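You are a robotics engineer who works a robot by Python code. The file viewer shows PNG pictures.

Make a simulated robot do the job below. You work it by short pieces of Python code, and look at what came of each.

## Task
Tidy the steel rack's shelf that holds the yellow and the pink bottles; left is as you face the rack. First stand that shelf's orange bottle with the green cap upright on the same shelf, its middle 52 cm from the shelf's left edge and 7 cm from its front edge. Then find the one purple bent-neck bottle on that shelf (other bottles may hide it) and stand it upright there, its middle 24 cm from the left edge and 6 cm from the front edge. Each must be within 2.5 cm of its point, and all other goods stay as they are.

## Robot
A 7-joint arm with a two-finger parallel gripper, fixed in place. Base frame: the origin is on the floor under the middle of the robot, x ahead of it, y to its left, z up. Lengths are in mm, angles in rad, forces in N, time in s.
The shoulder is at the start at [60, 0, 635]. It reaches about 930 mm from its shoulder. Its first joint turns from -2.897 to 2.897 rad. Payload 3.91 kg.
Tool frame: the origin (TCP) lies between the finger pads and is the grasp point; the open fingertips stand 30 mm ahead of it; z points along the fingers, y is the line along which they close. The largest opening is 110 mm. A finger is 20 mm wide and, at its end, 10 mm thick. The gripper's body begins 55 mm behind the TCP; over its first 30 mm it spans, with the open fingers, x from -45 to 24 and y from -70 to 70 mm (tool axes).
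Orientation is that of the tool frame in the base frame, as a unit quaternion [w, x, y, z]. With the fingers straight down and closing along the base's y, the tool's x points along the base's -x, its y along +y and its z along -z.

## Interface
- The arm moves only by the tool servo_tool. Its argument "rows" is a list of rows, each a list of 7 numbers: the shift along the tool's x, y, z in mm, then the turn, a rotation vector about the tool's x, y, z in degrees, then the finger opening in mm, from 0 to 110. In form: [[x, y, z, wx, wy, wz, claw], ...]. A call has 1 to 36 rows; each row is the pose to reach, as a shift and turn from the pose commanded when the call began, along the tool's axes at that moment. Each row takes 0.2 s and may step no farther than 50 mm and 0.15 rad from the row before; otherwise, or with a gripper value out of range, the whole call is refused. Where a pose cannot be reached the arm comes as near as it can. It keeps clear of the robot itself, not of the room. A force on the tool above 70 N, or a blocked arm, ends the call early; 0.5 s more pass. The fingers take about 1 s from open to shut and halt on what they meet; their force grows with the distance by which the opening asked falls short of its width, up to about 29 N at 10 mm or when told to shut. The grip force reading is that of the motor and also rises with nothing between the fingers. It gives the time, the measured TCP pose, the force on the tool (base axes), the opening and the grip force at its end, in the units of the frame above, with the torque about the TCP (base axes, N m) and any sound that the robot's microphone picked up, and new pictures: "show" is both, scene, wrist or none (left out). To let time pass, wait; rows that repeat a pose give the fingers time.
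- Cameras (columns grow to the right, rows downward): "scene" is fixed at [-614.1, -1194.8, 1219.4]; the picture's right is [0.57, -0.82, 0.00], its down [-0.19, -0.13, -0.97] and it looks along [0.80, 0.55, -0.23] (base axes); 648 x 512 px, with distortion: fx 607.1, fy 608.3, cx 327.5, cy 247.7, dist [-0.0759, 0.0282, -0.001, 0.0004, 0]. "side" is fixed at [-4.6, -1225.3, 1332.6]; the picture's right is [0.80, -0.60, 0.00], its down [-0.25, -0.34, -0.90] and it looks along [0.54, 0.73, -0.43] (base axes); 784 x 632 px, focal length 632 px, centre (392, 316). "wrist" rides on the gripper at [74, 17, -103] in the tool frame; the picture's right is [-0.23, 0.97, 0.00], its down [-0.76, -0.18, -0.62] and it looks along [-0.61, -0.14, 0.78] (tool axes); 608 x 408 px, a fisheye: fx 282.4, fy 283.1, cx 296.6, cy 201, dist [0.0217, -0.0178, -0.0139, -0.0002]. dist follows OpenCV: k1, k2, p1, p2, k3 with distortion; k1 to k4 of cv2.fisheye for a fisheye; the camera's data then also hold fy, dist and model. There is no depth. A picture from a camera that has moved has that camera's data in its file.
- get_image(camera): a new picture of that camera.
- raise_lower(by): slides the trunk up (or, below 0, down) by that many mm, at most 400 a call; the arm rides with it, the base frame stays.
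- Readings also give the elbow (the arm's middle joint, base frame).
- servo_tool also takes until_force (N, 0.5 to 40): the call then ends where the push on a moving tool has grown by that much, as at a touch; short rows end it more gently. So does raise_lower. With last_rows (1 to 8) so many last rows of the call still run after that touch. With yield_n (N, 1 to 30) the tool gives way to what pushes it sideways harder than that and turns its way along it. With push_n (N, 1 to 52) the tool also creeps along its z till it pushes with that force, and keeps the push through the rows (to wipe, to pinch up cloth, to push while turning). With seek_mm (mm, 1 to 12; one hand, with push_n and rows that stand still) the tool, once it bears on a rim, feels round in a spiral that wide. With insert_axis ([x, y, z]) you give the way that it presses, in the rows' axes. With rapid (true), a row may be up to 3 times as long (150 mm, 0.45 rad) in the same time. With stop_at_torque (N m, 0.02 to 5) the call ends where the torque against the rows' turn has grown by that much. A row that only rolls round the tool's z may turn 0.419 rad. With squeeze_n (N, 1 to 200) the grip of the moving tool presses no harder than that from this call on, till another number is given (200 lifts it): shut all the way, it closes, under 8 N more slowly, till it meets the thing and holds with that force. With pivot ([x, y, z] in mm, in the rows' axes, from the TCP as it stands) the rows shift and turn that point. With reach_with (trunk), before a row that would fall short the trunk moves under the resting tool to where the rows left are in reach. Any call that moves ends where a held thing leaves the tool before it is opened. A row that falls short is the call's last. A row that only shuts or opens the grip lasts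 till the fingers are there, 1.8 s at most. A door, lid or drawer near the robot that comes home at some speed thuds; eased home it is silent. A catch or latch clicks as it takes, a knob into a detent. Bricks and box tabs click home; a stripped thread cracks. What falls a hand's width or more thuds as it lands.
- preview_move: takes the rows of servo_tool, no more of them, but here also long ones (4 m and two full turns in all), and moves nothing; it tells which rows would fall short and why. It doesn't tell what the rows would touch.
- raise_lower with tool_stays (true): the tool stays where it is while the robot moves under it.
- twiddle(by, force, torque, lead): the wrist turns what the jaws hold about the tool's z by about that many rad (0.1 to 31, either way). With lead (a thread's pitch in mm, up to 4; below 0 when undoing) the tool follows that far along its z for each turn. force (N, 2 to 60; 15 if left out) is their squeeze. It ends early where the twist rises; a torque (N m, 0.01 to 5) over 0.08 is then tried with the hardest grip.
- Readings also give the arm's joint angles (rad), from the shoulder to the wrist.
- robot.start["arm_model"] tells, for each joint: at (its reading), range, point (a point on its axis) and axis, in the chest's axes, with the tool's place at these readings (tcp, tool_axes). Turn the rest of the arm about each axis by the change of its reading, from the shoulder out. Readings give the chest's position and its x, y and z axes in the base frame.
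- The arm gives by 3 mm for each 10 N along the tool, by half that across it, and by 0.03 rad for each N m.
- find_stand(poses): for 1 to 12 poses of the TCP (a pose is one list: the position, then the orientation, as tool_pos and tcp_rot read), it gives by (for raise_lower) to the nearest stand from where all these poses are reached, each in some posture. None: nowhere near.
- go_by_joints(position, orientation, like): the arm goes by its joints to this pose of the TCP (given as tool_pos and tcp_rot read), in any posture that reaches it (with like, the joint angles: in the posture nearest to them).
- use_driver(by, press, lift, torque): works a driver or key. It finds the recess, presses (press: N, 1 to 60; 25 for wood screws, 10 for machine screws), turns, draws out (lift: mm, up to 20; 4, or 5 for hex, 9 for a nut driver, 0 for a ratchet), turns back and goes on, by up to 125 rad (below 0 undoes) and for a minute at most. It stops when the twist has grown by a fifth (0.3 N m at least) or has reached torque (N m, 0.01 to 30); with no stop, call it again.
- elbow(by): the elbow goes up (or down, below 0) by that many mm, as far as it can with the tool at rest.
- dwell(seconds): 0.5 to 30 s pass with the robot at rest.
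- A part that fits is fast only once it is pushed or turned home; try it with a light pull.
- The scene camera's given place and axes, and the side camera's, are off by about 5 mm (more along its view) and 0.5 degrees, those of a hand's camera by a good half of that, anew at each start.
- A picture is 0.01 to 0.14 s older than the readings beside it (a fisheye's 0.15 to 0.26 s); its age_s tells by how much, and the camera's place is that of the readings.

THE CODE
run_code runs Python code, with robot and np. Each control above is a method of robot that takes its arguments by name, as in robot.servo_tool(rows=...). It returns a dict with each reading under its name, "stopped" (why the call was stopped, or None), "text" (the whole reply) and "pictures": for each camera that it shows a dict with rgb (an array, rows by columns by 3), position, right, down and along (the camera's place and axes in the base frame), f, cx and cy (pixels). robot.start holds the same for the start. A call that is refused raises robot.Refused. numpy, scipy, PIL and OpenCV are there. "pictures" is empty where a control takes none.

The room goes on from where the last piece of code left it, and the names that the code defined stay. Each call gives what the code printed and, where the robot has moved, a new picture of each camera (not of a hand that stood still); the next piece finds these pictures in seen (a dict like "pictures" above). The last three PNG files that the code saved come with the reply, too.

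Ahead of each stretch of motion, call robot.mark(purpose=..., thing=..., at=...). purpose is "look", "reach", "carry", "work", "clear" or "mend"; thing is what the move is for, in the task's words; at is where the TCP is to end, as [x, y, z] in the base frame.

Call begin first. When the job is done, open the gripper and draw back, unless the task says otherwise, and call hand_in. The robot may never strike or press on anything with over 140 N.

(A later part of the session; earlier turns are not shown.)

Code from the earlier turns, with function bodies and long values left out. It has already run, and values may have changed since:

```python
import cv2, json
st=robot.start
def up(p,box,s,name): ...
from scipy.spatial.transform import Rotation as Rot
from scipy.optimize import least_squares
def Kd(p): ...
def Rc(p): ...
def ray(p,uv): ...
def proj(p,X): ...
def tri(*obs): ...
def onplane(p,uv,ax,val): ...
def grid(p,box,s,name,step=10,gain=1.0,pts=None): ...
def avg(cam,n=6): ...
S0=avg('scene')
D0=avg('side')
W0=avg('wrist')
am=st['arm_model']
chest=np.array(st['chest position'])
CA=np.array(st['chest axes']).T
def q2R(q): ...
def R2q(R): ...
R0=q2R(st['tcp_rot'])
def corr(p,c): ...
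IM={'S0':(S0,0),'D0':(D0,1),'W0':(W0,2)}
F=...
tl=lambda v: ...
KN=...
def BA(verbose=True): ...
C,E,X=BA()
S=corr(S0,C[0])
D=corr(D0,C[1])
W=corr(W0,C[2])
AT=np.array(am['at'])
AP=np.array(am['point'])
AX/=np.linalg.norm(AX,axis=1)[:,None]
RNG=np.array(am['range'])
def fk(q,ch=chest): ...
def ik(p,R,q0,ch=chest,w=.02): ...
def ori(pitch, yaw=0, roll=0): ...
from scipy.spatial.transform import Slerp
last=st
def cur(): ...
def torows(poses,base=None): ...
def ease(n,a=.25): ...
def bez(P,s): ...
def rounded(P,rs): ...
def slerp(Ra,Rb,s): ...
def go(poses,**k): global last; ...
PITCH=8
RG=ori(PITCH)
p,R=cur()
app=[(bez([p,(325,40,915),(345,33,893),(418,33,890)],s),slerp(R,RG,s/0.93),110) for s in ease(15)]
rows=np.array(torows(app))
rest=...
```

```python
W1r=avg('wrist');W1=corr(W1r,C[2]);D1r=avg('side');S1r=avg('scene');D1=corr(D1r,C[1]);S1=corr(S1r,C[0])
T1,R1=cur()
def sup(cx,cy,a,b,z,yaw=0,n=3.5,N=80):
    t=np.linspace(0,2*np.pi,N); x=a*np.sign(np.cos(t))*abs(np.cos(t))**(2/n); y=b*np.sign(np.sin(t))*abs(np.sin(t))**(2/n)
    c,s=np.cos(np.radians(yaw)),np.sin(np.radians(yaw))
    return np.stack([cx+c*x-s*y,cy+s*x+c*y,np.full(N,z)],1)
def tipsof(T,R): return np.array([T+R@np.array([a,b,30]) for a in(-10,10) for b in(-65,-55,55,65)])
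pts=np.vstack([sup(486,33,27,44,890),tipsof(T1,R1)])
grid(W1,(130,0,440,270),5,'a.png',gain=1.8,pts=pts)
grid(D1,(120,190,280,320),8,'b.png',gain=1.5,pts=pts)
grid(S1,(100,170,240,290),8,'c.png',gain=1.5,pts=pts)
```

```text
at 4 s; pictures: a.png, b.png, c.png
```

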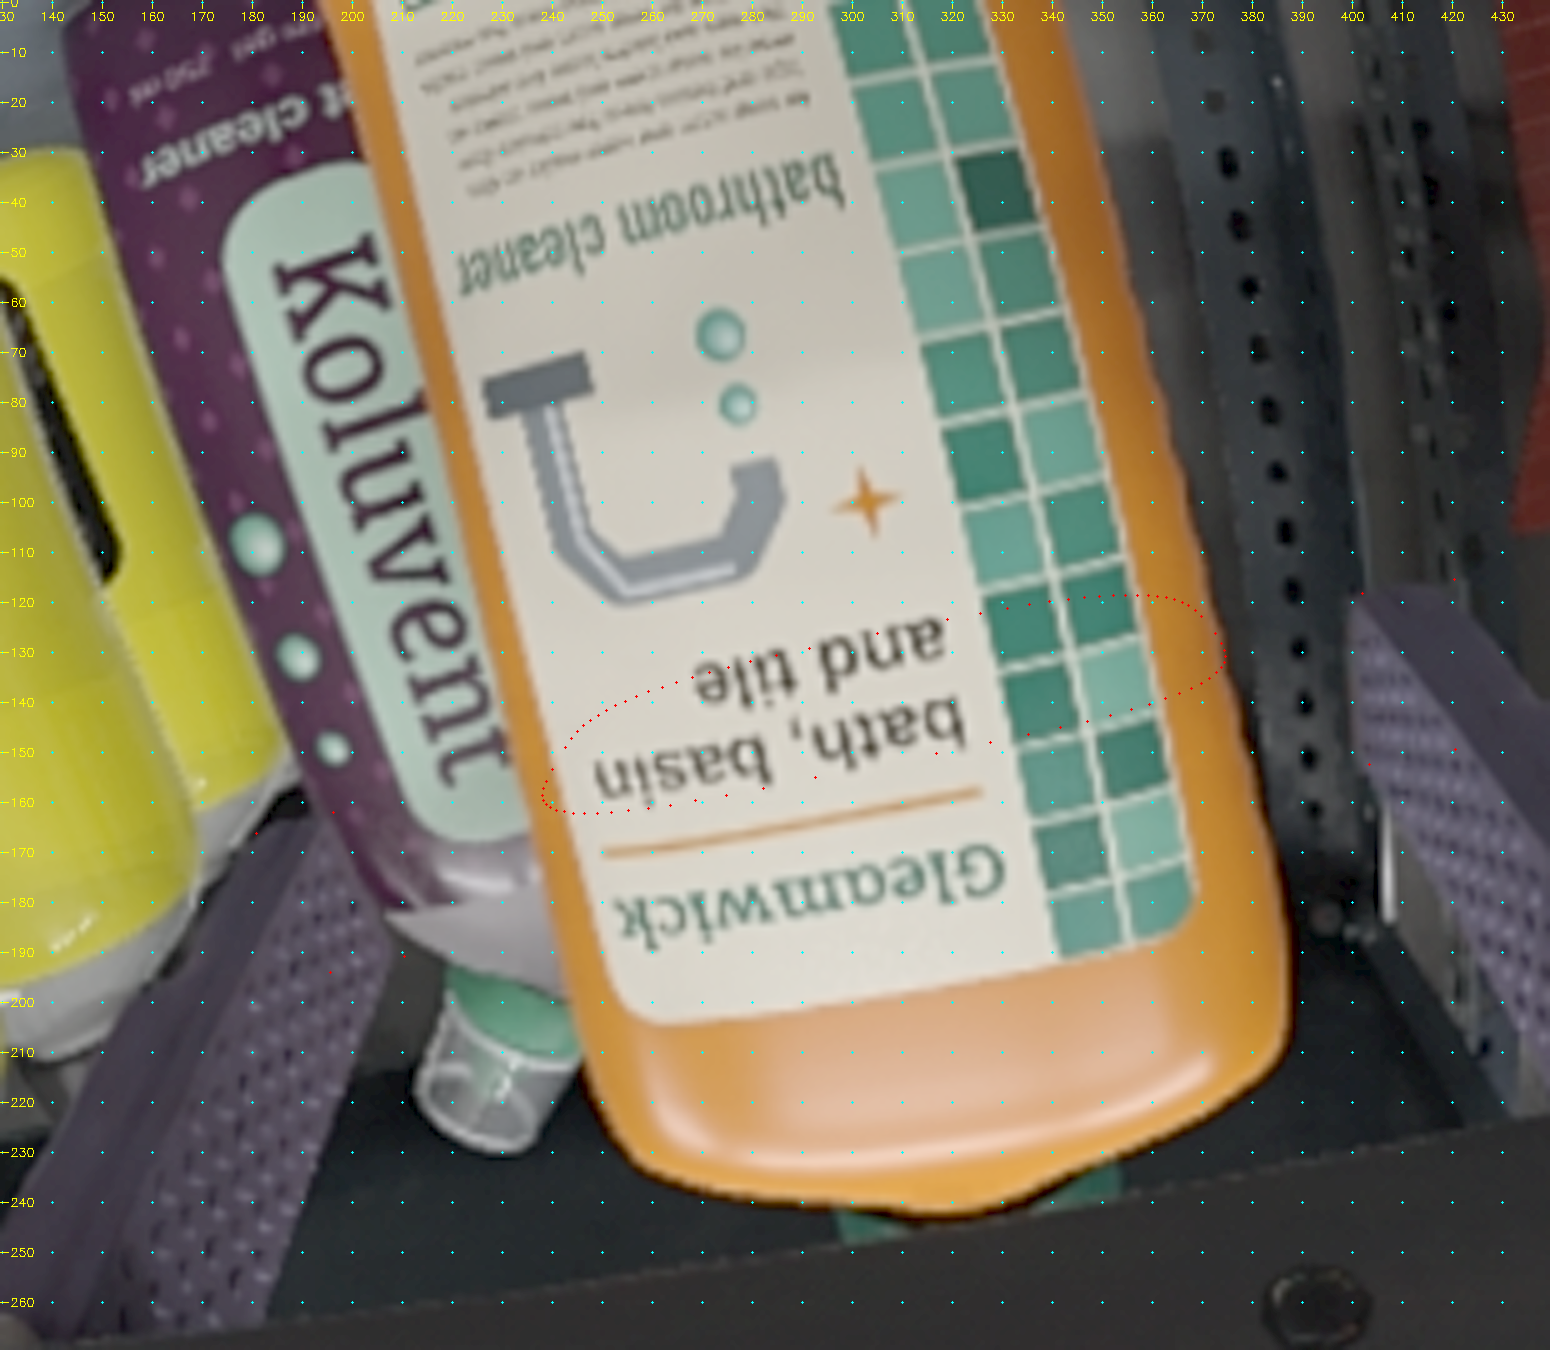

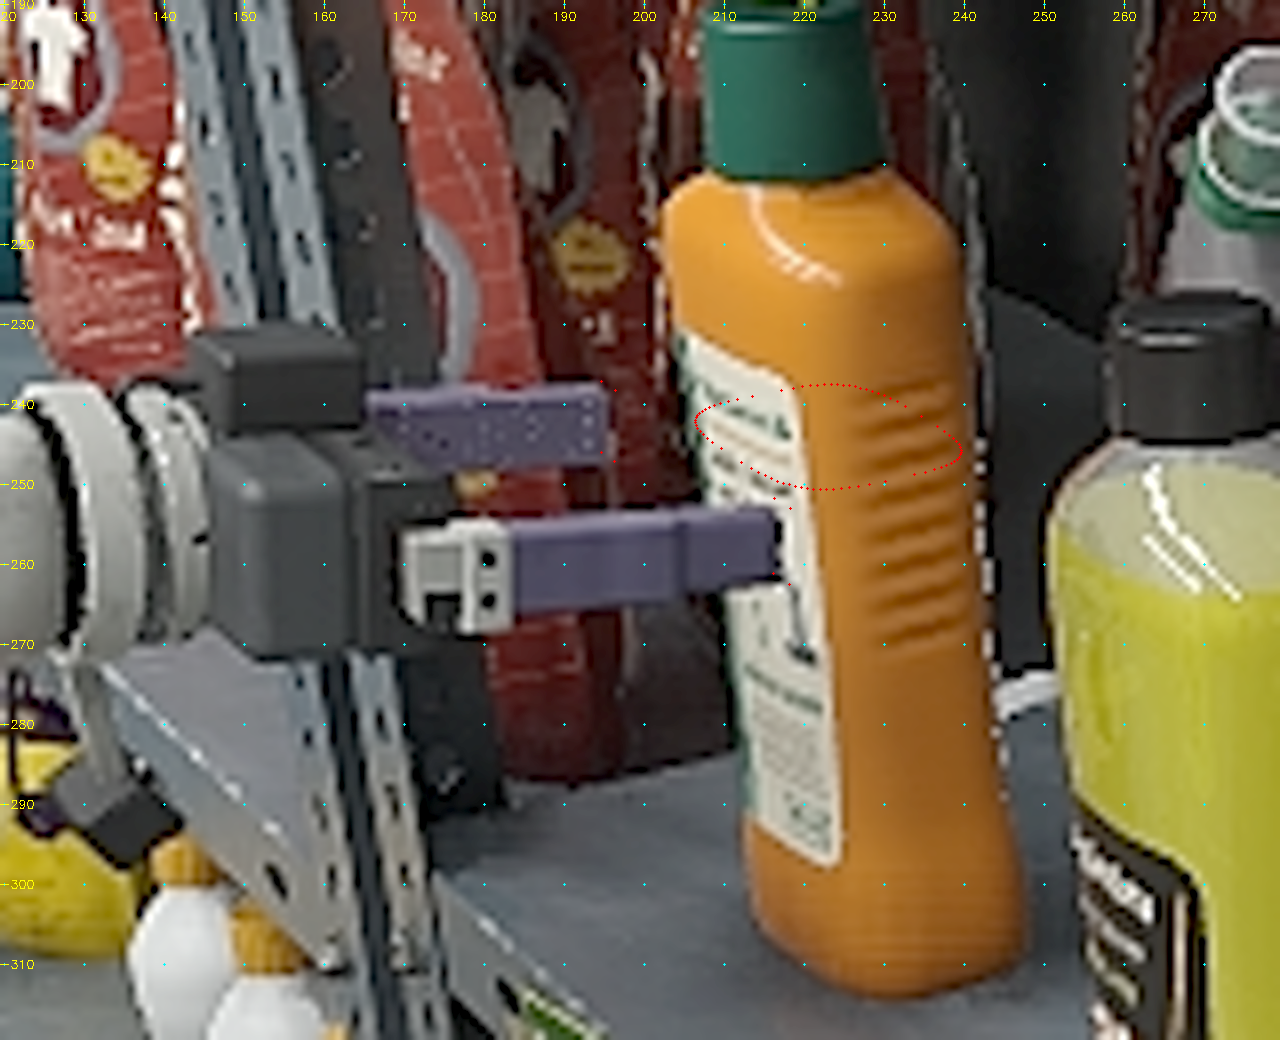

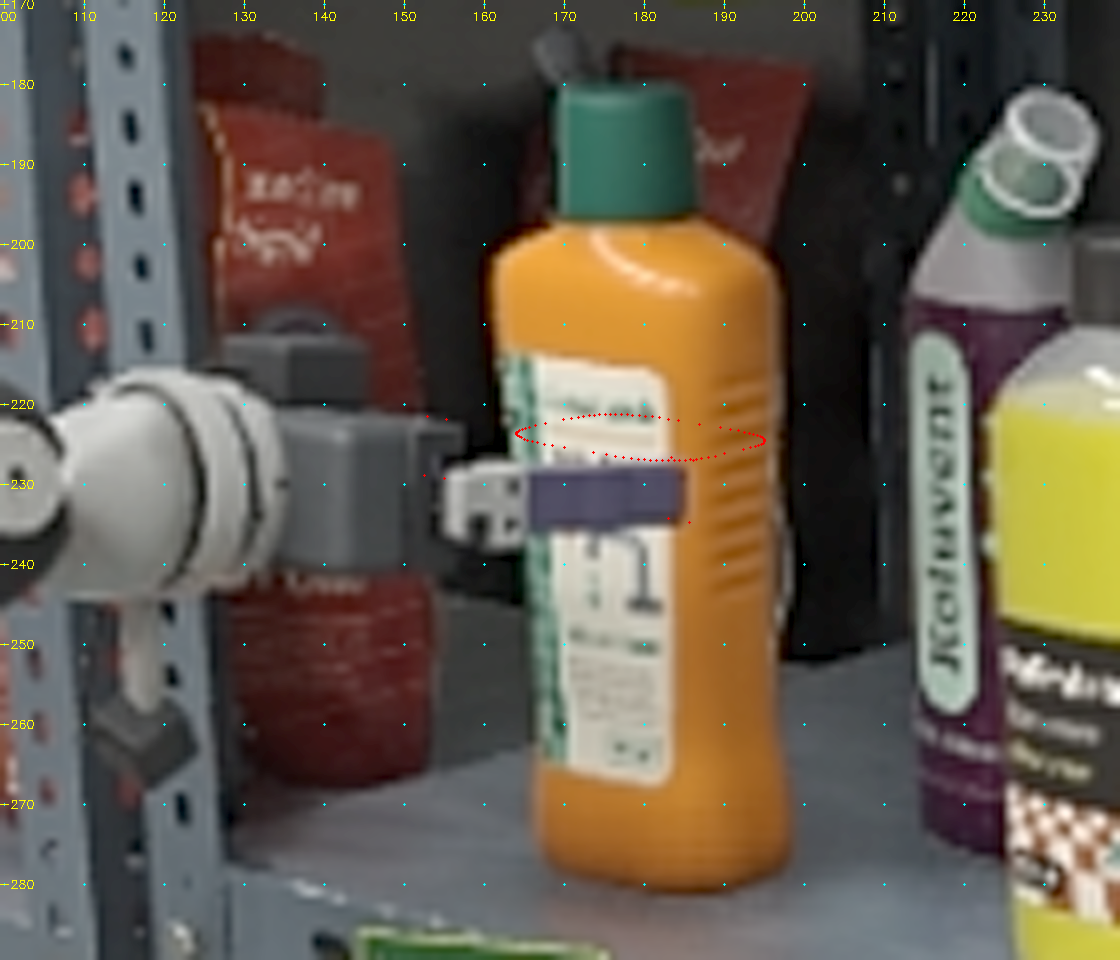

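```python
IM['W1']=(W1r,2)
F['star']=dict(S0=(170.3,236.7),D0=(211,258.5),W0=(323.3,218.3),W1=(303,100))
F['tap']=dict(S0=(180.2,245.2),D0=(219.8,271.3),W0=(294.5,212.5),W1=(237,76.5))
F['tile']=dict(W0=(338.3,198.3),W1=(328.5,37.5))
F['drop']=dict(W0=(312,207.5),W1=(273.7,66.5))
F['ptip']['W1']=(224.5,220.5)
t1=lambda v:T1+R1@np.array(v,float)
KN+=[('D0',t1((10,-64,30)),(217,261.8),1),('D0',t1((-10,-64,30)),(216.8,253.3),1),('D0',t1((10,55,30)),(195.6,247.2),1),('D0',t1((-10,55,30)),(195.6,238.5),1),('S0',t1((10,-64,30)),(184.8,234.8),1),('S0',t1((-10,-64,30)),(185,228),1)]
C,E,X=BA()
S=corr(S0,C[0]);D=corr(D0,C[1]);W=corr(W0,C[2]);W1=corr(W1r,C[2])
def fitsil(obs,x0,prior):
    def r(x):
        P=sup(x[0],x[1],x[2],x[3],0,x[4],x[5],720)[:,:2]; out=[]
        for p,uv in obs:
            o,v=ray(p,uv); n=np.array([-v[1],v[0]]);n/=np.linalg.norm(n)
            if (x[:2]-o[:2])@n>0:n=-n
            out.append(((P-o[:2])@n).max()/(np.linalg.norm(x[:2]-o[:2])/p['f']*.6))
        return np.r_[out,(x-x0)/prior]
    s=least_squares(r,np.array(x0,float),diff_step=1e-4); return s.x,s.fun[:len(obs)]
print(fitsil([(W1,(233,150)),(W1,(372,122)),(S,(163.5,227)),(S,(196.3,228)),(D,(206.3,247)),(D,(241.3,250)),(W,(363,237)),(W,(279,250))],[487,32,28,45,2,3.5],[20,20,10,10,3,.7]))
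```

```text
[[ 1.15   1.286  2.939 -0.466  0.434 -0.098]
 [ 1.445 -0.383  0.985 -0.121  0.261  0.23 ]
 [ 1.681 -1.309  4.412 -0.288 -0.675  0.2  ]] [401.501   1.429 738.711]
rms 0.5286312196746722 [('prior2', np.float64(-2.8)), ('ptipD0', np.float64(2.2)), ('starW0', np.float64(-1.8))]
sd e [1.108 2.696 1.398]
t1TL [400.4  87.9 728.9] [1.2 1.2 1.5]
t1TR [400.2 -36.1 743.7] [1.2 1.  1.3]
t1BR [398.6 -49.1 645.4] [1.6 1.3 1.7]
t1BL [399.5  76.3 628.6] [1.5 1.5 1.8]
slotL [401.1 103.3 720.3] [1.2 1.3 1.5]
chip [ 400.2 -140.5  716.1] [1.3 1.3 1.3]
t2TL [ 400.4 -379.5  737.4] [2.5 3.3 2.3]
t2TR [ 400.  -507.   735.6] [1.7 2.2 1.7]
t2BR [ 400.2 -500.8  634.3] [2.8 3.1 2.8]
t2BL [ 397.6 -378.6  641.8] [1.8 2.  1.7]
slotR [ 400.4 -845.9  720. ] [2.7 3.  2. ]
slotUR [ 400.2 -846.5 1140. ] [2.6 3.1 1.7]
boltUR [ 393.1 -918.9 1136.5] [3.4 3.4 2. ]
ttBR [ 400.1 -216.1 1070. ] [2.4 3.8 1.4]
ttBL [ 399.9  -88.9 1055.4] [2.5 4.3 1.5]
ttTL [ 400.1  -79.  1154.7] [2.5 4.4 1.4]
ocap [ 489.4   33.6 1006.6] [3.1 5.2 1.8]
y1 [ 490.7 -189.8  978.4] [2.8 4.1 1.7]
y2 [ 573.4 -182.1  979.5] [3.3 4.4 1.8]
y3 [ 658.3 -195.1  979. ] [4.  4.7 2.1]
ptip [569.5 -86.2 993.1] [1.5 1.4 1.9]
p1 [ 484.4 -479.9 1024.8] [3.  3.7 1.9]
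p4 [ 497.8 -659.6 1023.3] [3.1 3.2 1.8]
j6cap [ 336.     2.7 1184.4] [2.4 4.7 1.4]
scr1 [ 325.1  -30.2 1028.9] [2.1 4.2 1.4]
scr2 [ 336.4  -29.3 1028.8] [2.2 4.3 1.4]
led [ 307.1   52.  1067.1] [1.2 0.7 0.8]
star [459.   39.1 860.7] [0.9 0.5 0.5]
tap [462.5   7.7 839.9] [1.1 0.6 0.5]
tile [460.2  58.9 831.4] [1.3 0.6 0.6]
drop [459.4  28.5 840. ] [1.2 0.5 0.5]
(array([487.849,  32.127,  28.935,  45.163,   2.604,   3.194]), array([-0.795,  1.495, -0.433, -0.536, -0.145,  0.455, -1.807,  1.06 ]))
at 4 s; pictures: none, as the robot has not moved
```

```python
p,R=cur(); Rg=ori(PITCH,2.0); G=np.array([487.5,32.3,882])
ps=[(p+(G-p)*s,slerp(R,Rg,s*1.6),110) for s in ease(5,.4)]
r=go(ps+[(G,Rg,0)])
```

```text
time: 6.4
tool_pos: [489.9, 33.5, 881.3]
tcp_rot: [0.657, -0.013, 0.754, 0.014]
wrist_force: [0.8, 1.9, 1.0]
moment: [0.06, 0.0, 0.01]
width: 94.4
grasp_force: 29.6
joint angles: [0.157, -0.407, 0.187, 2.325, -0.15, -0.22, 0.22]
elbow: [-51.9, 27.1, 994.4]
joints allow a turn about the tool's z of: [5.061, -1.047]
trunk travel left (down, up): [-190.0, 0.0]
chest position: [0.1, 1.0, 635.2]
chest axes: [[1.0, 0.0001, -0.0001], [-0.0001, 1.0, -0.0016], [0.0001, 0.0016, 1.0]]
at 6 s; pictures: scene, wrist, side
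```

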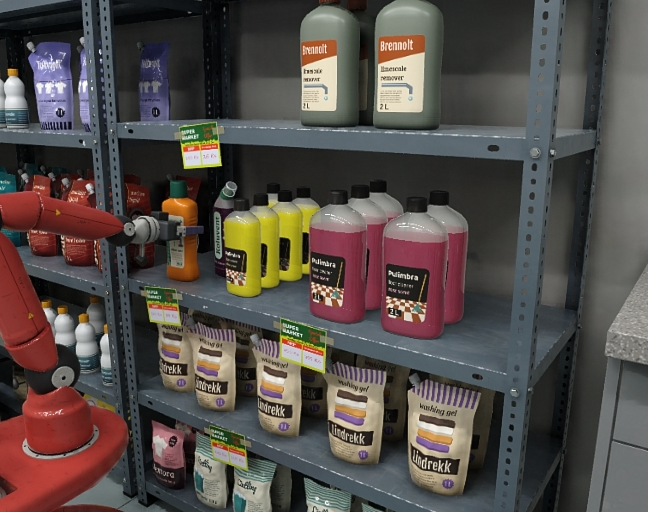

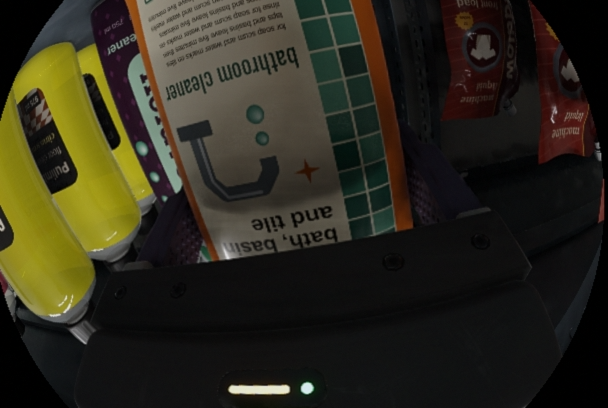

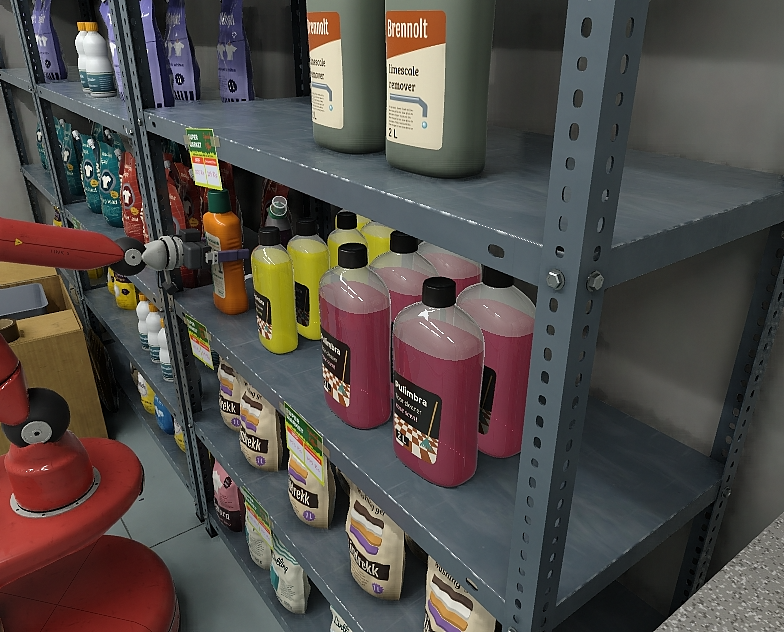

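```python
G1,RG1=cur(); W2r=avg('wrist',3); W2=corr(W2r,C[2])
y1=fitsil([(S,(223.5,230)),(S,(260.2,240)),(D,(251.3,265)),(D,(293.5,277)),(W,(200.5,238)),(W1,(150,121))],[490.7,-189.8,31,48,0,3],[5,5,10,10,8,.7]);print(y1)
p1=fitsil([(S,(308.7,240)),(S,(366,245)),(D,(319,300)),(D,(390.3,320)),(W,(81,270)),(W,(35,251))],[484.4,-479.9,40,62,0,3],[5,5,10,10,8,.7]);print(p1)
for f in (y1[0],p1[0]):
    P=sup(*f[:4],0,f[4],f[5]);print(P.min(0),P.max(0))
pts=np.vstack([sup(*y1[0][:4],745,*y1[0][4:]),sup(*p1[0][:4],745,*p1[0][4:]),sup(471,-326,29,47,739),sup(461,-46,25,45,739)])
grid(D,(170,270,420,450),6,'a.png',gain=1.3,pts=pts)
grid(W,(0,110,320,300),5,'b.png',gain=1.3,pts=pts)
```

```text
code10:5: RuntimeWarning: divide by zero encountered in power
  t=np.linspace(0,2*np.pi,N); x=a*np.sign(np.cos(t))*abs(np.cos(t))**(2/n); y=b*np.sign(np.sin(t))*abs(np.sin(t))**(2/n)
code10:5: RuntimeWarning: invalid value encountered in multiply
  t=np.linspace(0,2*np.pi,N); x=a*np.sign(np.cos(t))*abs(np.cos(t))**(2/n); y=b*np.sign(np.sin(t))*abs(np.sin(t))**(2/n)
(array([ 500.312, -176.024,   25.322,   72.713,    1.024,    1.405]), array([  7.944,   4.541,  -6.625,  -0.508,  37.114, -33.865]))
(array([ 484.041, -479.314,   41.214,   64.805,   -3.355,    3.154]), array([-0.937,  0.811,  0.715, -0.623,  0.379, -0.427]))
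[ 475.01  -248.706    0.   ] [ 525.631 -103.345    0.   ]
[ 442.058 -544.338    0.   ] [ 526.033 -414.265    0.   ]
at 6 s; pictures: a.png, b.png
```

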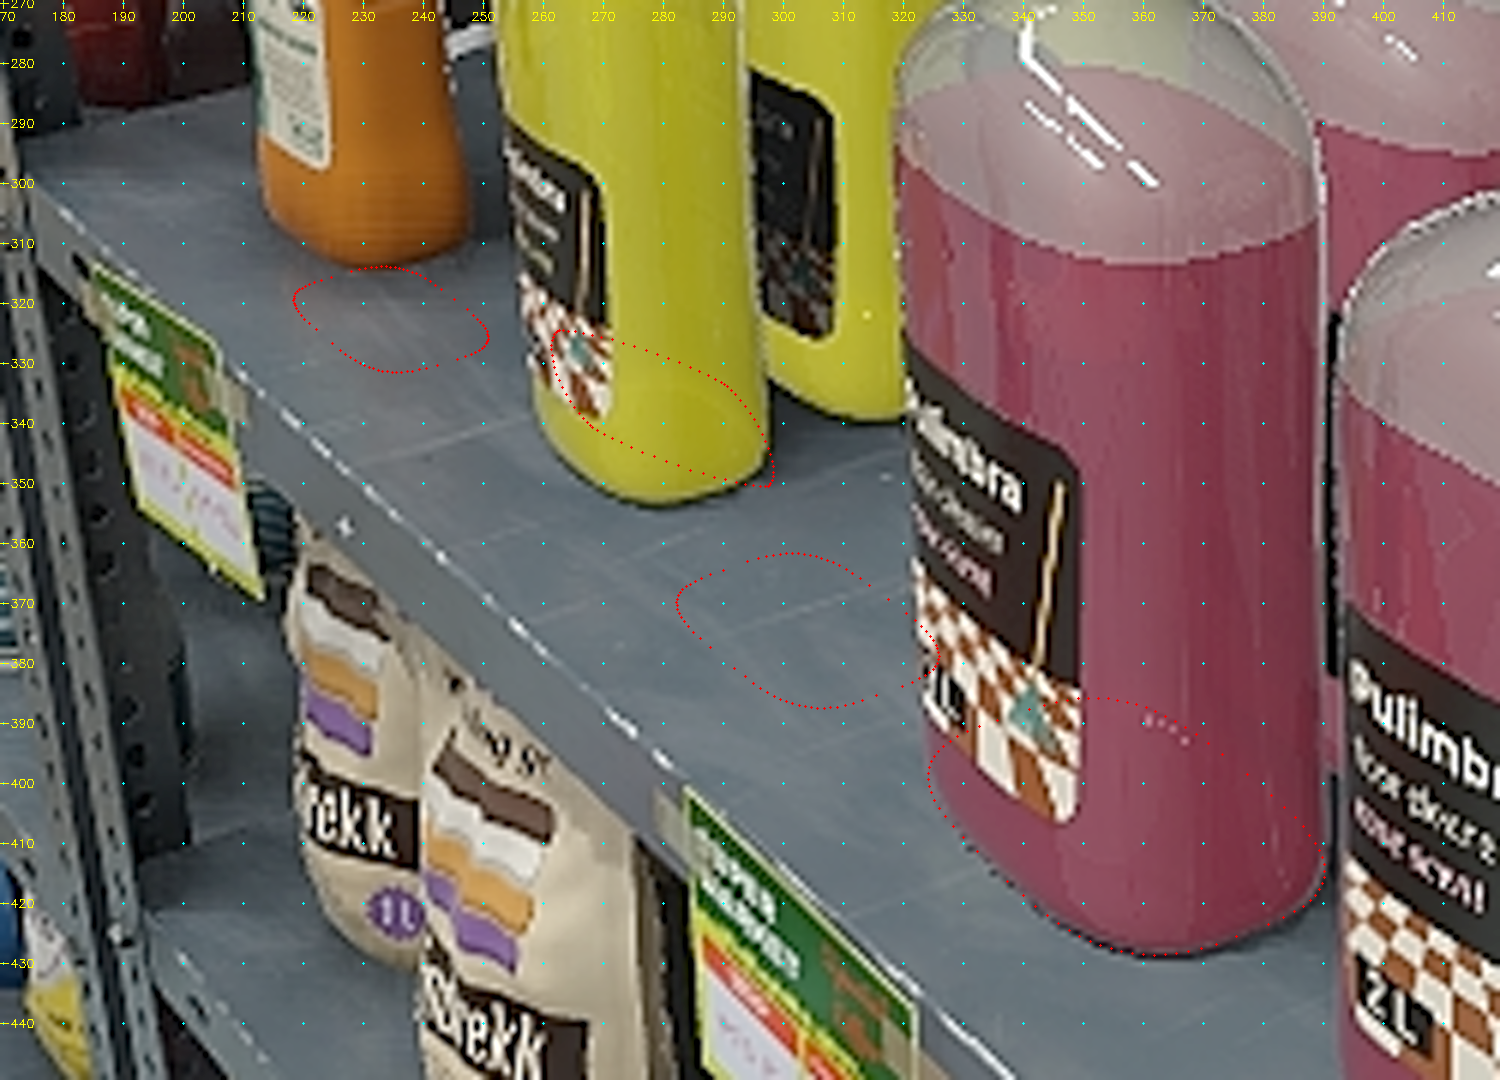

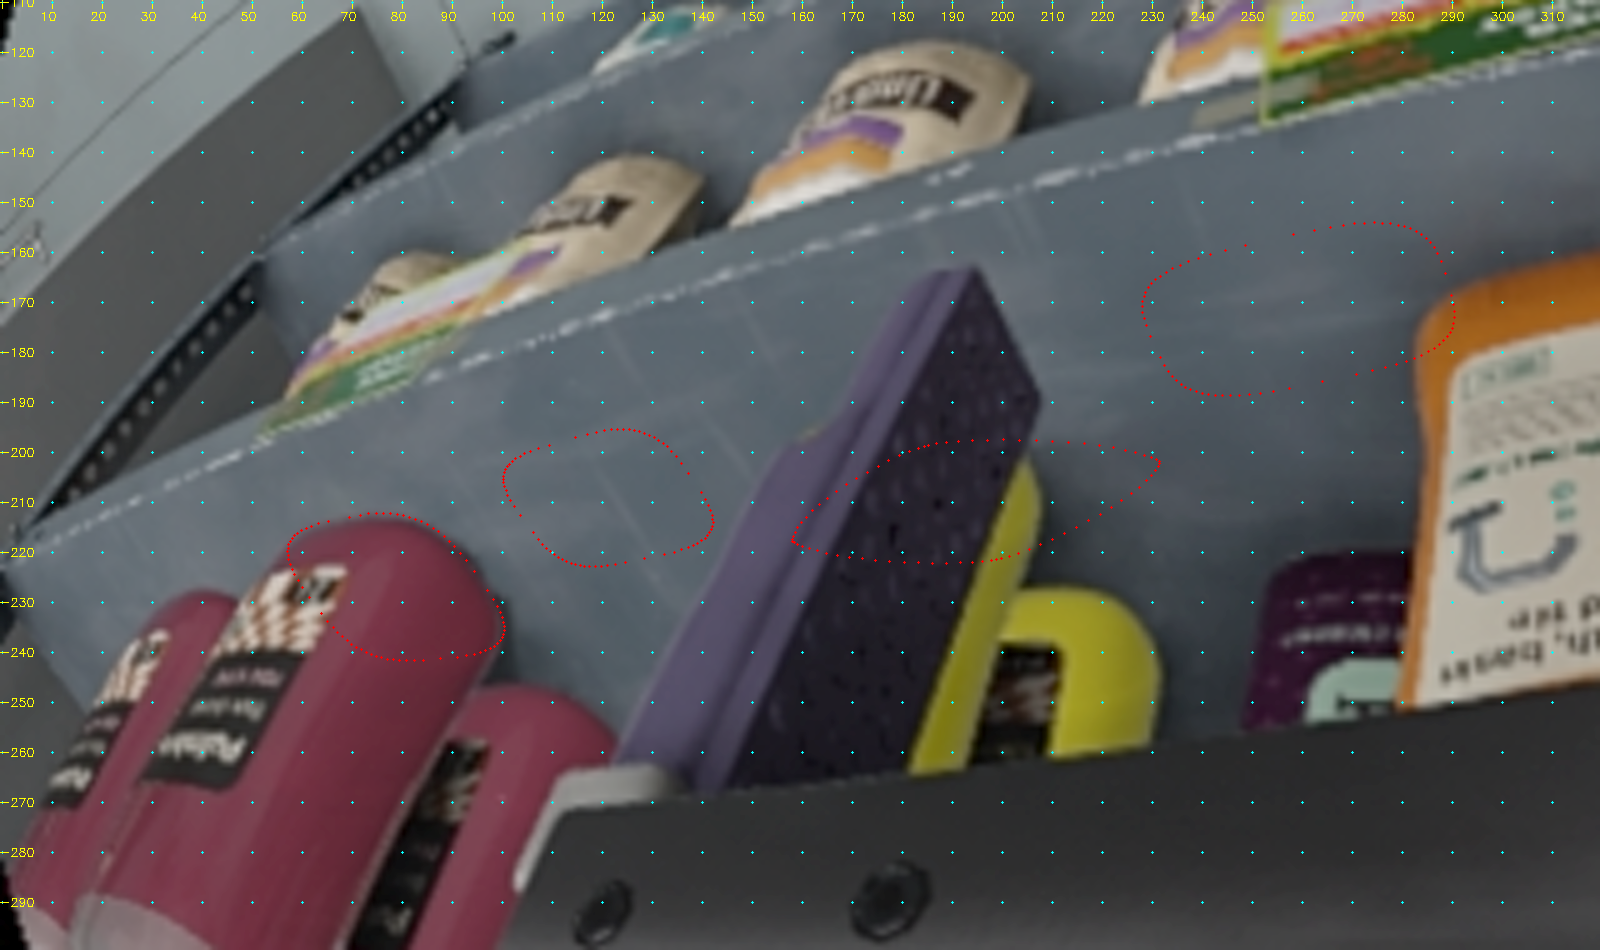

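```python
y1=fitsil([(S,(223.5,230)),(S,(260.2,240)),(D,(251.3,265)),(D,(293.5,277)),(W,(200.5,238))],[490.7,-189.8,31,48,0,3.1],[3,3,10,10,8,.3]);print(y1)
y2=fitsil([(S,(278.8,230)),(D,(286.5,248)),(D,(329.5,258)),(W,(231.5,248)),(W1,(150,121))],[573.4,-182.1,*y1[0][2:4],0,3.1],[3,3,1,1,8,.3]);print(y2)
OB={k:sup(*f[0][:4],0,*f[0][4:],200)[:,:2] for k,f in dict(y1=y1,y2=y2,p1=p1).items()}
for k,P in OB.items(): print(k,P.min(0),P.max(0))
off=G1[:2]-np.array([487.8,32.5]); print('tcp-bottle',off)
TO=np.array([470.5+off[0],-326+off[1],G1[2]])
zc=G1[2]+22
f,L=rounded([G1,(G1[0]-3,G1[1],zc),(398,G1[1]-45,zc),(398,TO[1],zc),(TO[0]-4,TO[1],zc-4),(TO[0],TO[1],G1[2]+7)],[12,60,45,8])
Rp=ori(PITCH,-0.3)
ss=ease(22,.28)
carry=[(f(s),slerp(RG1,Rp,(s-.05)*2),0) for s in ss]
def clear(p,R,w,half=None):
    P=[p+R@np.array([0,sg*(w/2+t),z]) for sg in(-1,1) for t,z in [(0,30),(10,30),(10,15),(13,0),(13,-15),(13,-30),(17,-45),(17,-55)]]+[p+R@np.array([0,sg*72,z]) for sg in(-1,1) for z in(-55,-70,-85,-100)]
    P=np.array(P)[:,:2]
    if half: P=np.vstack([P,sup(p[0],p[1],*half,0)[:,:2]])
    return {k:round(float(np.linalg.norm(P[:,None]-Q[None],axis=2).min())) for k,Q in OB.items()}
for p,R,w in carry: print(p.round(0),clear(p,R,95,(30,48)))
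print(clear(TO,Rp,110))
print(robot.preview_move(rows=torows(carry))['text'])
```

```text
(array([ 491.005, -189.642,   29.753,   47.284,    1.271,    3.098]), array([-0.198,  0.131,  0.138, -0.127,  0.039]))
(array([ 573.95 , -182.544,   29.854,   47.121,    5.778,    3.105]), array([ 0.517, -0.015, -0.443,  0.411, -0.268]))
y1 [ 461.116 -236.972] [ 520.893 -142.315]
y2 [ 542.92  -229.977] [ 604.983 -135.114]
p1 [ 442.046 -544.365] [ 526.033 -414.267]
tcp-bottle [2.1 1. ]
[489.  34. 885.] {'y1': 111, 'y2': 120, 'p1': 376}
[488.  33. 895.] {'y1': 111, 'y2': 121, 'p1': 376}
[476.  28. 903.] {'y1': 110, 'y2': 120, 'p1': 372}
[457.  18. 903.] {'y1': 103, 'y2': 120, 'p1': 365}
[435.   6. 903.] {'y1': 93, 'y2': 124, 'p1': 358}
[416. -13. 903.] {'y1': 80, 'y2': 126, 'p1': 345}
[403. -37. 903.] {'y1': 64, 'y2': 124, 'p1': 323}
[398. -65. 903.] {'y1': 48, 'y2': 120, 'p1': 296}
[398. -92. 903.] {'y1': 37, 'y2': 115, 'p1': 269}
[ 398. -120.  903.] {'y1': 33, 'y2': 115, 'p1': 242}
[ 398. -147.  903.] {'y1': 34, 'y2': 115, 'p1': 214}
[ 398. -175.  903.] {'y1': 33, 'y2': 115, 'p1': 187}
[ 398. -202.  903.] {'y1': 33, 'y2': 115, 'p1': 161}
[ 398. -230.  903.] {'y1': 33, 'y2': 115, 'p1': 134}
[ 398. -258.  903.] {'y1': 34, 'y2': 117, 'p1': 108}
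[ 398. -285.  903.] {'y1': 37, 'y2': 121, 'p1': 83}
[ 407. -311.  903.] {'y1': 40, 'y2': 120, 'p1': 56}
[ 427. -323.  902.] {'y1': 36, 'y2': 105, 'p1': 36}
[ 449. -325.  900.] {'y1': 31, 'y2': 88, 'p1': 32}
[ 465. -325.  899.] {'y1': 31, 'y2': 74, 'p1': 30}
[ 471. -325.  892.] {'y1': 29, 'y2': 69, 'p1': 29}
[ 473. -325.  888.] {'y1': 29, 'y2': 68, 'p1': 29}
{'y1': 22, 'y2': 64, 'p1': 22}
every row is in reach
at 6 s; pictures: scene, wrist, side
```

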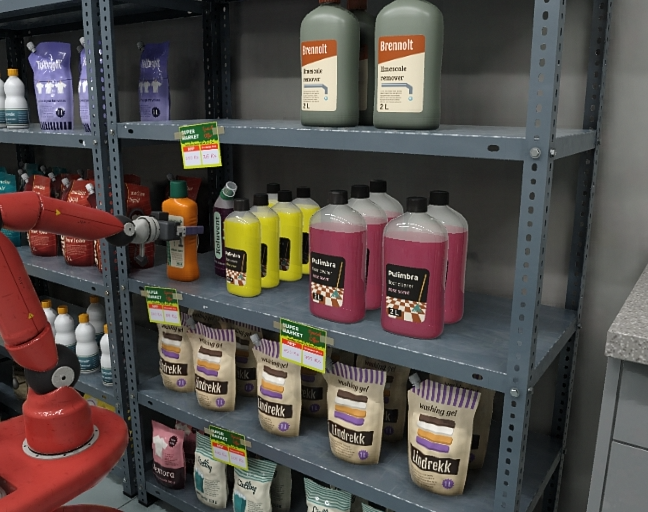

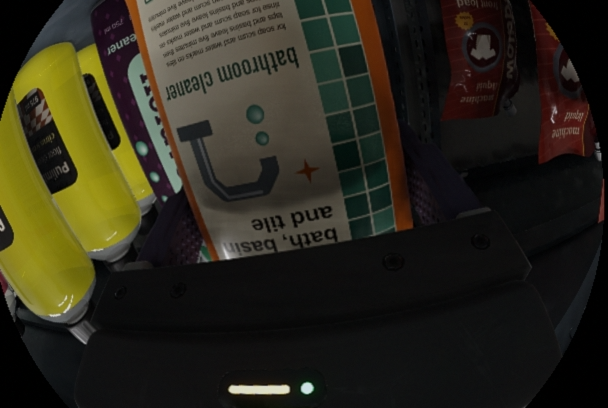

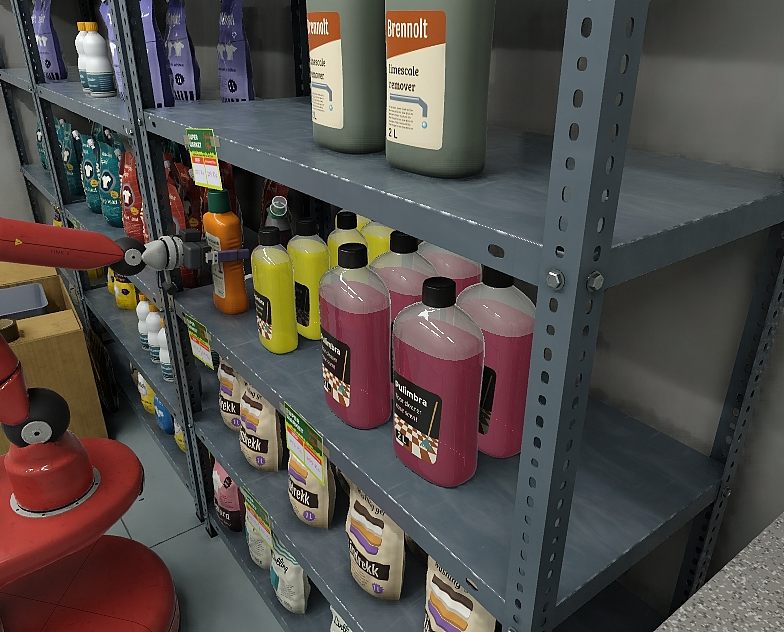

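```python
robot.mark(purpose="carry",thing="orange bottle with the green cap",at=[float(v) for v in TO])
r=go([(G1+np.array([0,0,5]),RG1,0),(G1+np.array([-1,0,15]),RG1,0)])
w=robot.get_image(camera='wrist')['pictures']['wrist']
def shift(a,b,box):
    x0,y0,x1,y1=box; g=lambda p:cv2.cvtColor(p['rgb'],cv2.COLOR_RGB2GRAY)
    m=cv2.matchTemplate(g(b),g(a)[y0:y1,x0:x1],cv2.TM_CCOEFF_NORMED); _,v,_,l=cv2.minMaxLoc(m); return l[0]-x0,l[1]-y0,v
sh=shift(W2r,w,(180,90,380,220)); print('label shift',sh)
if r['stopped'] is None and r['wrist_force'][2]<-3 and abs(sh[0])<8 and abs(sh[1])<8:
    p,R=cur()
    f,L=rounded([p,(p[0]-12,p[1]-5,zc),(398,G1[1]-45,zc),(398,TO[1],zc),(TO[0]-4,TO[1],zc-6),(TO[0],TO[1],G1[2]+7)],[10,60,45,7])
    carry=[(f(s),slerp(R,Rp,s*2),0) for s in ease(21,.25)]
    r=go(carry)
```

```text
time: 7.9
tool_pos: [488.1, 33.1, 896.6]
tcp_rot: [0.656, -0.013, 0.755, 0.013]
wrist_force: [0.1, 0.1, -9.4]
moment: [-0.02, 0.01, -0.01]
width: 94.4
grasp_force: 28.8
joint angles: [0.133, -0.421, 0.168, 2.288, -0.161, -0.168, 0.227]
elbow: [-55.0, 24.0, 992.8]
joints allow a turn about the tool's z of: [5.061, -1.396]
trunk travel left (down, up): [-190.0, 0.0]
chest position: [0.2, 1.0, 635.0]
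chest axes: [[1.0, 0.0, -0.0009], [0.0, 1.0, -0.0014], [0.0009, 0.0014, 1.0]]
label shift (0, 0, 0.995474100112915)
time: 13.2
tool_pos: [471.8, -325.5, 887.3]
tcp_rot: [0.656, 0.001, 0.754, -0.001]
wrist_force: [0.0, -0.3, -9.1]
moment: [-0.01, 0.04, -0.01]
width: 94.4
grasp_force: 28.9
joint angles: [-1.005, -0.965, -1.187, 1.918, -0.627, 0.241, -0.25]
elbow: [-71.7, -269.5, 859.5]
joints allow a turn about the tool's z of: [4.887, -3.316]
trunk travel left (down, up): [-190.0, 0.0]
chest position: [-0.4, -1.3, 634.5]
chest axes: [[1.0, 0.0, -0.0007], [0.0, 1.0, 0.002], [0.0007, -0.002, 1.0]]
at 13 s; pictures: scene, wrist, side
```

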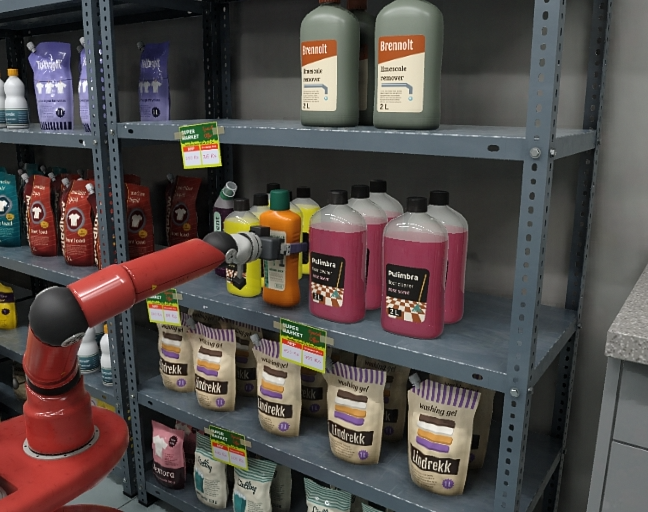

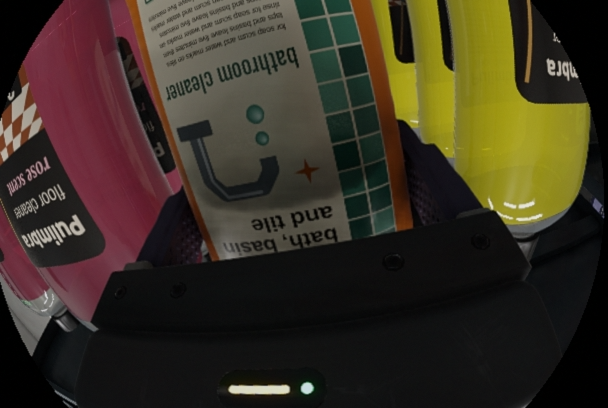

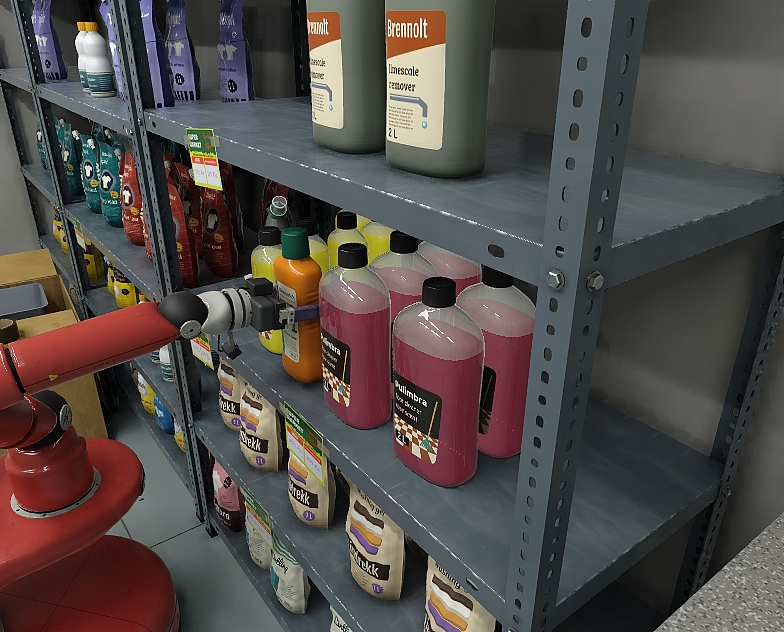

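```python
p,R=cur()
r=go([(p+np.array([0,0,-d]),R,0) for d in (2.5,4.5,6,7.3,8.6,10)],until_force=6)
```

```text
time: 15.0
tool_pos: [472.8, -325.6, 881.4]
tcp_rot: [0.657, 0.001, 0.754, 0.001]
wrist_force: [-0.1, -1.3, -6.2]
moment: [0.12, -0.01, -0.03]
width: 94.4
grasp_force: 29.3
joint angles: [-1.005, -0.97, -1.197, 1.93, -0.628, 0.227, -0.253]
elbow: [-71.8, -275.4, 856.9]
joints allow a turn about the tool's z of: [4.887, -3.316]
trunk travel left (down, up): [-190.0, 0.0]
chest position: [-0.5, -1.2, 634.5]
chest axes: [[1.0, 0.0, -0.0005], [0.0, 1.0, 0.0019], [0.0005, -0.0019, 1.0]]
stopped in row 6: the force on the tool changed by as much as was asked; the commanded pose now lies on the row's line, as far along as the tool got
at 15 s; pictures: scene, wrist, side
```

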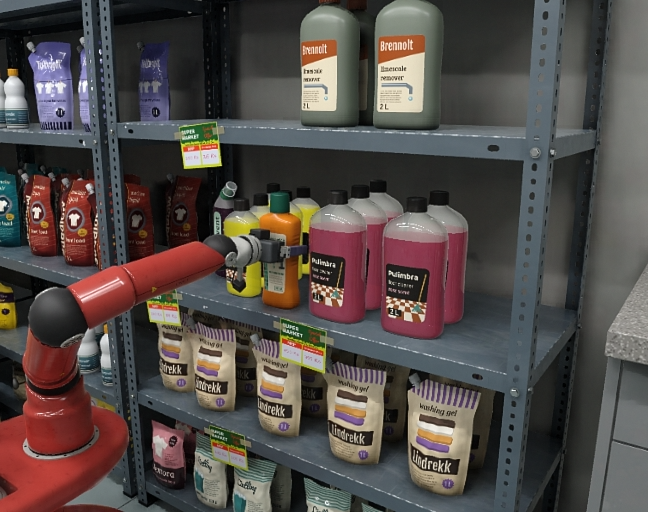

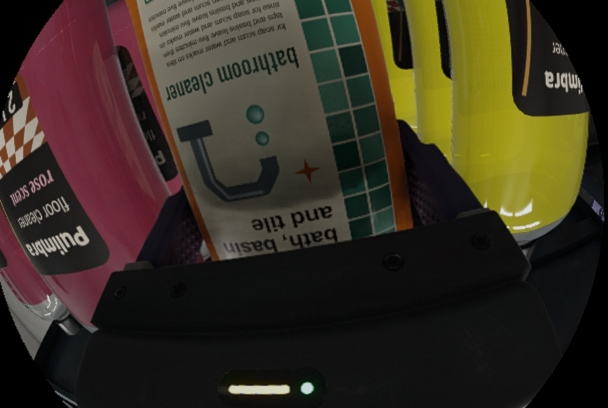

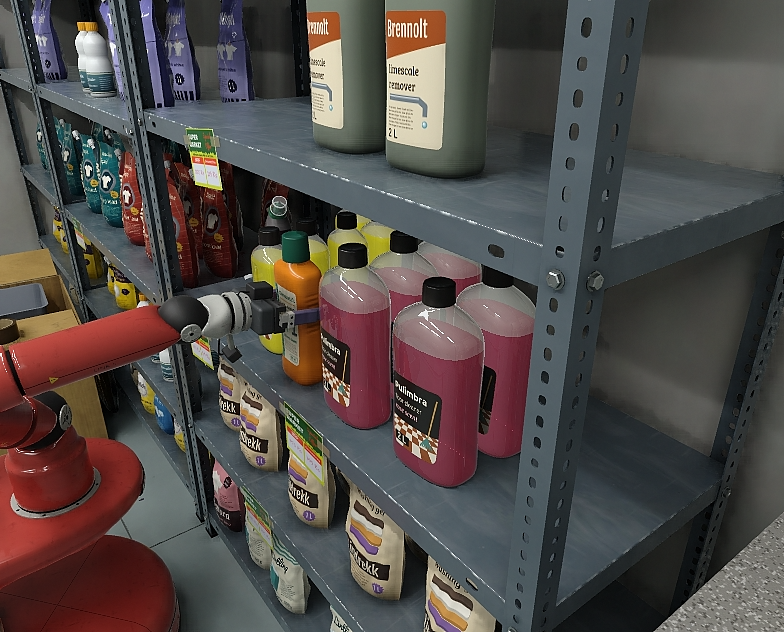

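```python
pu=fitsil([(W1,(170.5,100)),(W,(250,242)),(S,(213.5,240)),(D,(291.5,236))],[574,-47,25,43,-5,2.8],[8,8,5,5,6,.4]);print(pu)
p,R=cur()
robot.mark(purpose="clear",thing="orange bottle with the green cap",at=[395,float(p[1]),885])
pl=p+np.array([0,0,-.8])
r=go([(pl,R,0),(pl,R,110)])
if r['width']>107 and r['stopped'] is None:
    p,R=cur()
    PRE=np.array([425,pu[0][1],878])
    f,L=rounded([p,(378,p[1],888),(378,PRE[1],892),PRE],[30,42])
    Rq=ori(PITCH,-2)
    ps=[(f(s),slerp(R,Rq,(s-.3)/.6),110) for s in ease(17,.25)]
    OB['or']=sup(470.7,-326.5,30,48,0,0,3.2,200)[:,:2]
    for a,b,w in ps: print(a.round(0),clear(a,b,w))
    pv=robot.preview_move(rows=torows(ps))['text'];print(pv)
    if 'every row' in pv:
        robot.mark(purpose="reach",thing="purple bent-neck bottle",at=[float(pu[0][0]),float(pu[0][1]),872])
        r=go(ps)
```

```text
(array([577.84 , -51.359,  22.071,  42.347,  -5.848,   2.702]), array([ 1.089, -1.294,  0.135,  0.072]))
time: 16.3
tool_pos: [472.5, -326.1, 881.0]
tcp_rot: [0.656, 0.002, 0.754, 0.001]
wrist_force: [-0.9, 0.1, 0.4]
moment: [0.01, 0.02, -0.01]
width: 109.8
grasp_force: 0.1
joint angles: [-1.007, -0.972, -1.203, 1.93, -0.628, 0.223, -0.253]
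elbow: [-72.4, -273.7, 853.7]
joints allow a turn about the tool's z of: [4.887, -3.316]
trunk travel left (down, up): [-190.0, 0.0]
chest position: [-0.9, -1.0, 634.6]
chest axes: [[1.0, 0.0, 0.0001], [0.0, 1.0, 0.0015], [-0.0001, -0.0015, 1.0]]
[ 467. -326.  881.] {'y1': 24, 'y2': 69, 'p1': 21, 'or': 13}
[ 453. -326.  882.] {'y1': 24, 'y2': 81, 'p1': 23, 'or': 7}
[ 430. -326.  884.] {'y1': 31, 'y2': 101, 'p1': 26, 'or': 7}
[ 403. -326.  886.] {'y1': 48, 'y2': 125, 'p1': 39, 'or': 20}
[ 381. -312.  888.] {'y1': 60, 'y2': 142, 'p1': 65, 'or': 34}
[ 378. -284.  889.] {'y1': 55, 'y2': 139, 'p1': 88, 'or': 33}
[ 378. -256.  889.] {'y1': 53, 'y2': 136, 'p1': 111, 'or': 33}
[ 378. -228.  889.] {'y1': 53, 'y2': 135, 'p1': 136, 'or': 36}
[ 378. -200.  890.] {'y1': 57, 'y2': 135, 'p1': 162, 'or': 46}
[ 378. -171.  890.] {'y1': 58, 'y2': 140, 'p1': 189, 'or': 64}
[ 378. -143.  891.] {'y1': 55, 'y2': 138, 'p1': 216, 'or': 86}
[ 378. -115.  891.] {'y1': 55, 'y2': 137, 'p1': 243, 'or': 111}
[378. -87. 891.] {'y1': 57, 'y2': 137, 'p1': 270, 'or': 137}
[387. -63. 889.] {'y1': 57, 'y2': 132, 'p1': 292, 'or': 157}
[406. -53. 884.] {'y1': 47, 'y2': 116, 'p1': 299, 'or': 163}
[420. -51. 879.] {'y1': 38, 'y2': 103, 'p1': 298, 'or': 162}
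[425. -51. 878.] {'y1': 35, 'y2': 98, 'p1': 298, 'or': 162}
every row is in reach
time: 20.7
tool_pos: [425.0, -49.2, 875.8]
tcp_rot: [0.656, 0.014, 0.755, -0.012]
wrist_force: [0.8, 0.6, 0.1]
moment: [-0.02, 0.0, 0.01]
width: 109.8
grasp_force: 0.0
joint angles: [-0.066, -0.597, -0.188, 2.445, -0.262, -0.148, 0.15]
elbow: [-118.9, -19.4, 965.0]
joints allow a turn about the tool's z of: [4.712, -2.094]
trunk travel left (down, up): [-190.0, 0.0]
chest position: [-0.3, -0.1, 635.0]
chest axes: [[1.0, 0.0, 0.0005], [0.0, 1.0, -0.0007], [-0.0005, 0.0007, 1.0]]
at 21 s; pictures: scene, wrist, side
```

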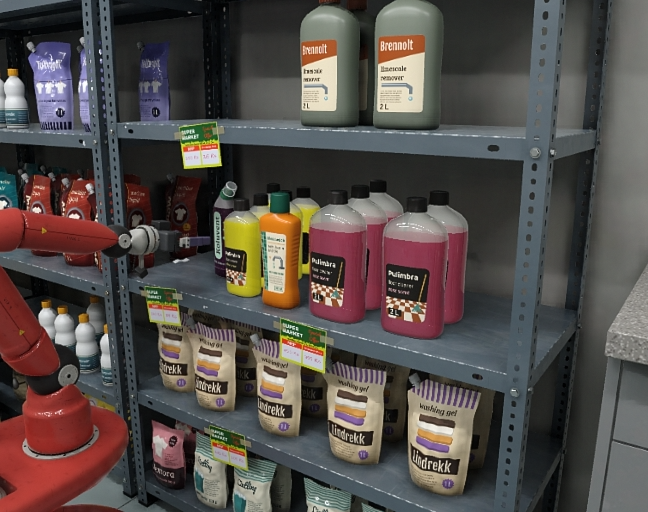

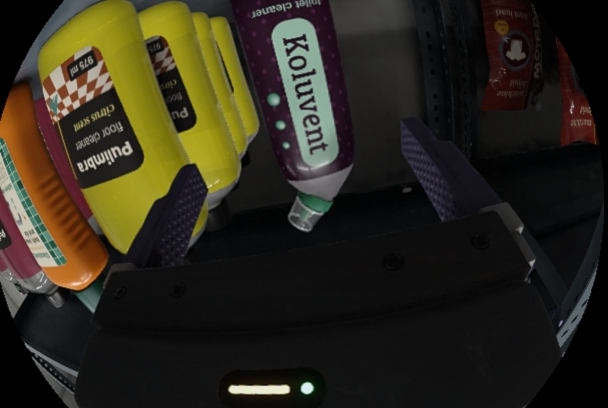

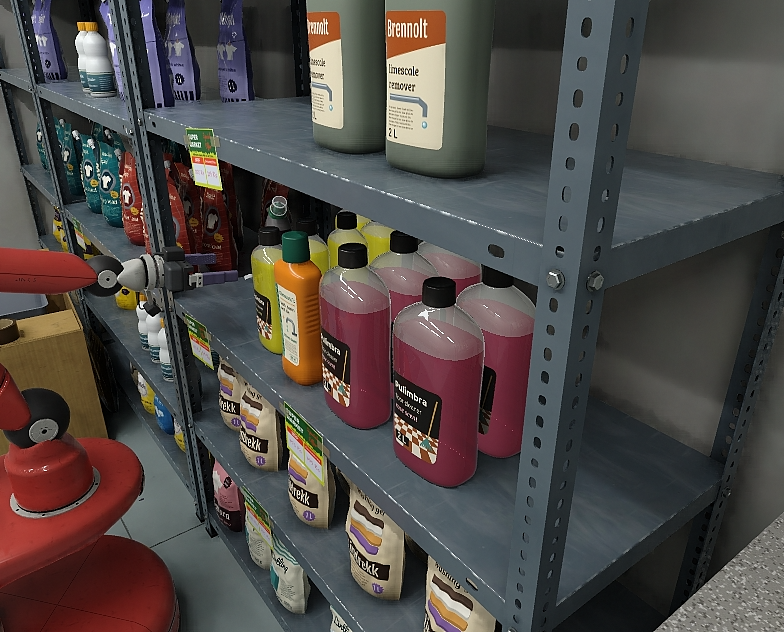

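```python
W3r=avg('wrist');W3=corr(W3r,C[2]);D3r=avg('side');S3r=avg('scene');D3=corr(D3r,C[1]);S3=corr(S3r,C[0])
T3,R3=cur()
pts=np.vstack([sup(*pu[0][:4],z,*pu[0][4:]) for z in (780,830,870,910)]+[sup(*y2[0][:4],870,*y2[0][4:]),sup(*y1[0][:4],870,*y1[0][4:])])
grid(W3,(130,0,400,250),6,'a.png',gain=1.8,pts=pts)
grid(S3,(190,170,320,320),8,'b.png',gain=1.6,pts=pts)
grid(D3,(235,185,345,395),7,'c.png',gain=1.6,pts=pts)
```

```text
at 21 s; pictures: a.png, b.png, c.png
```

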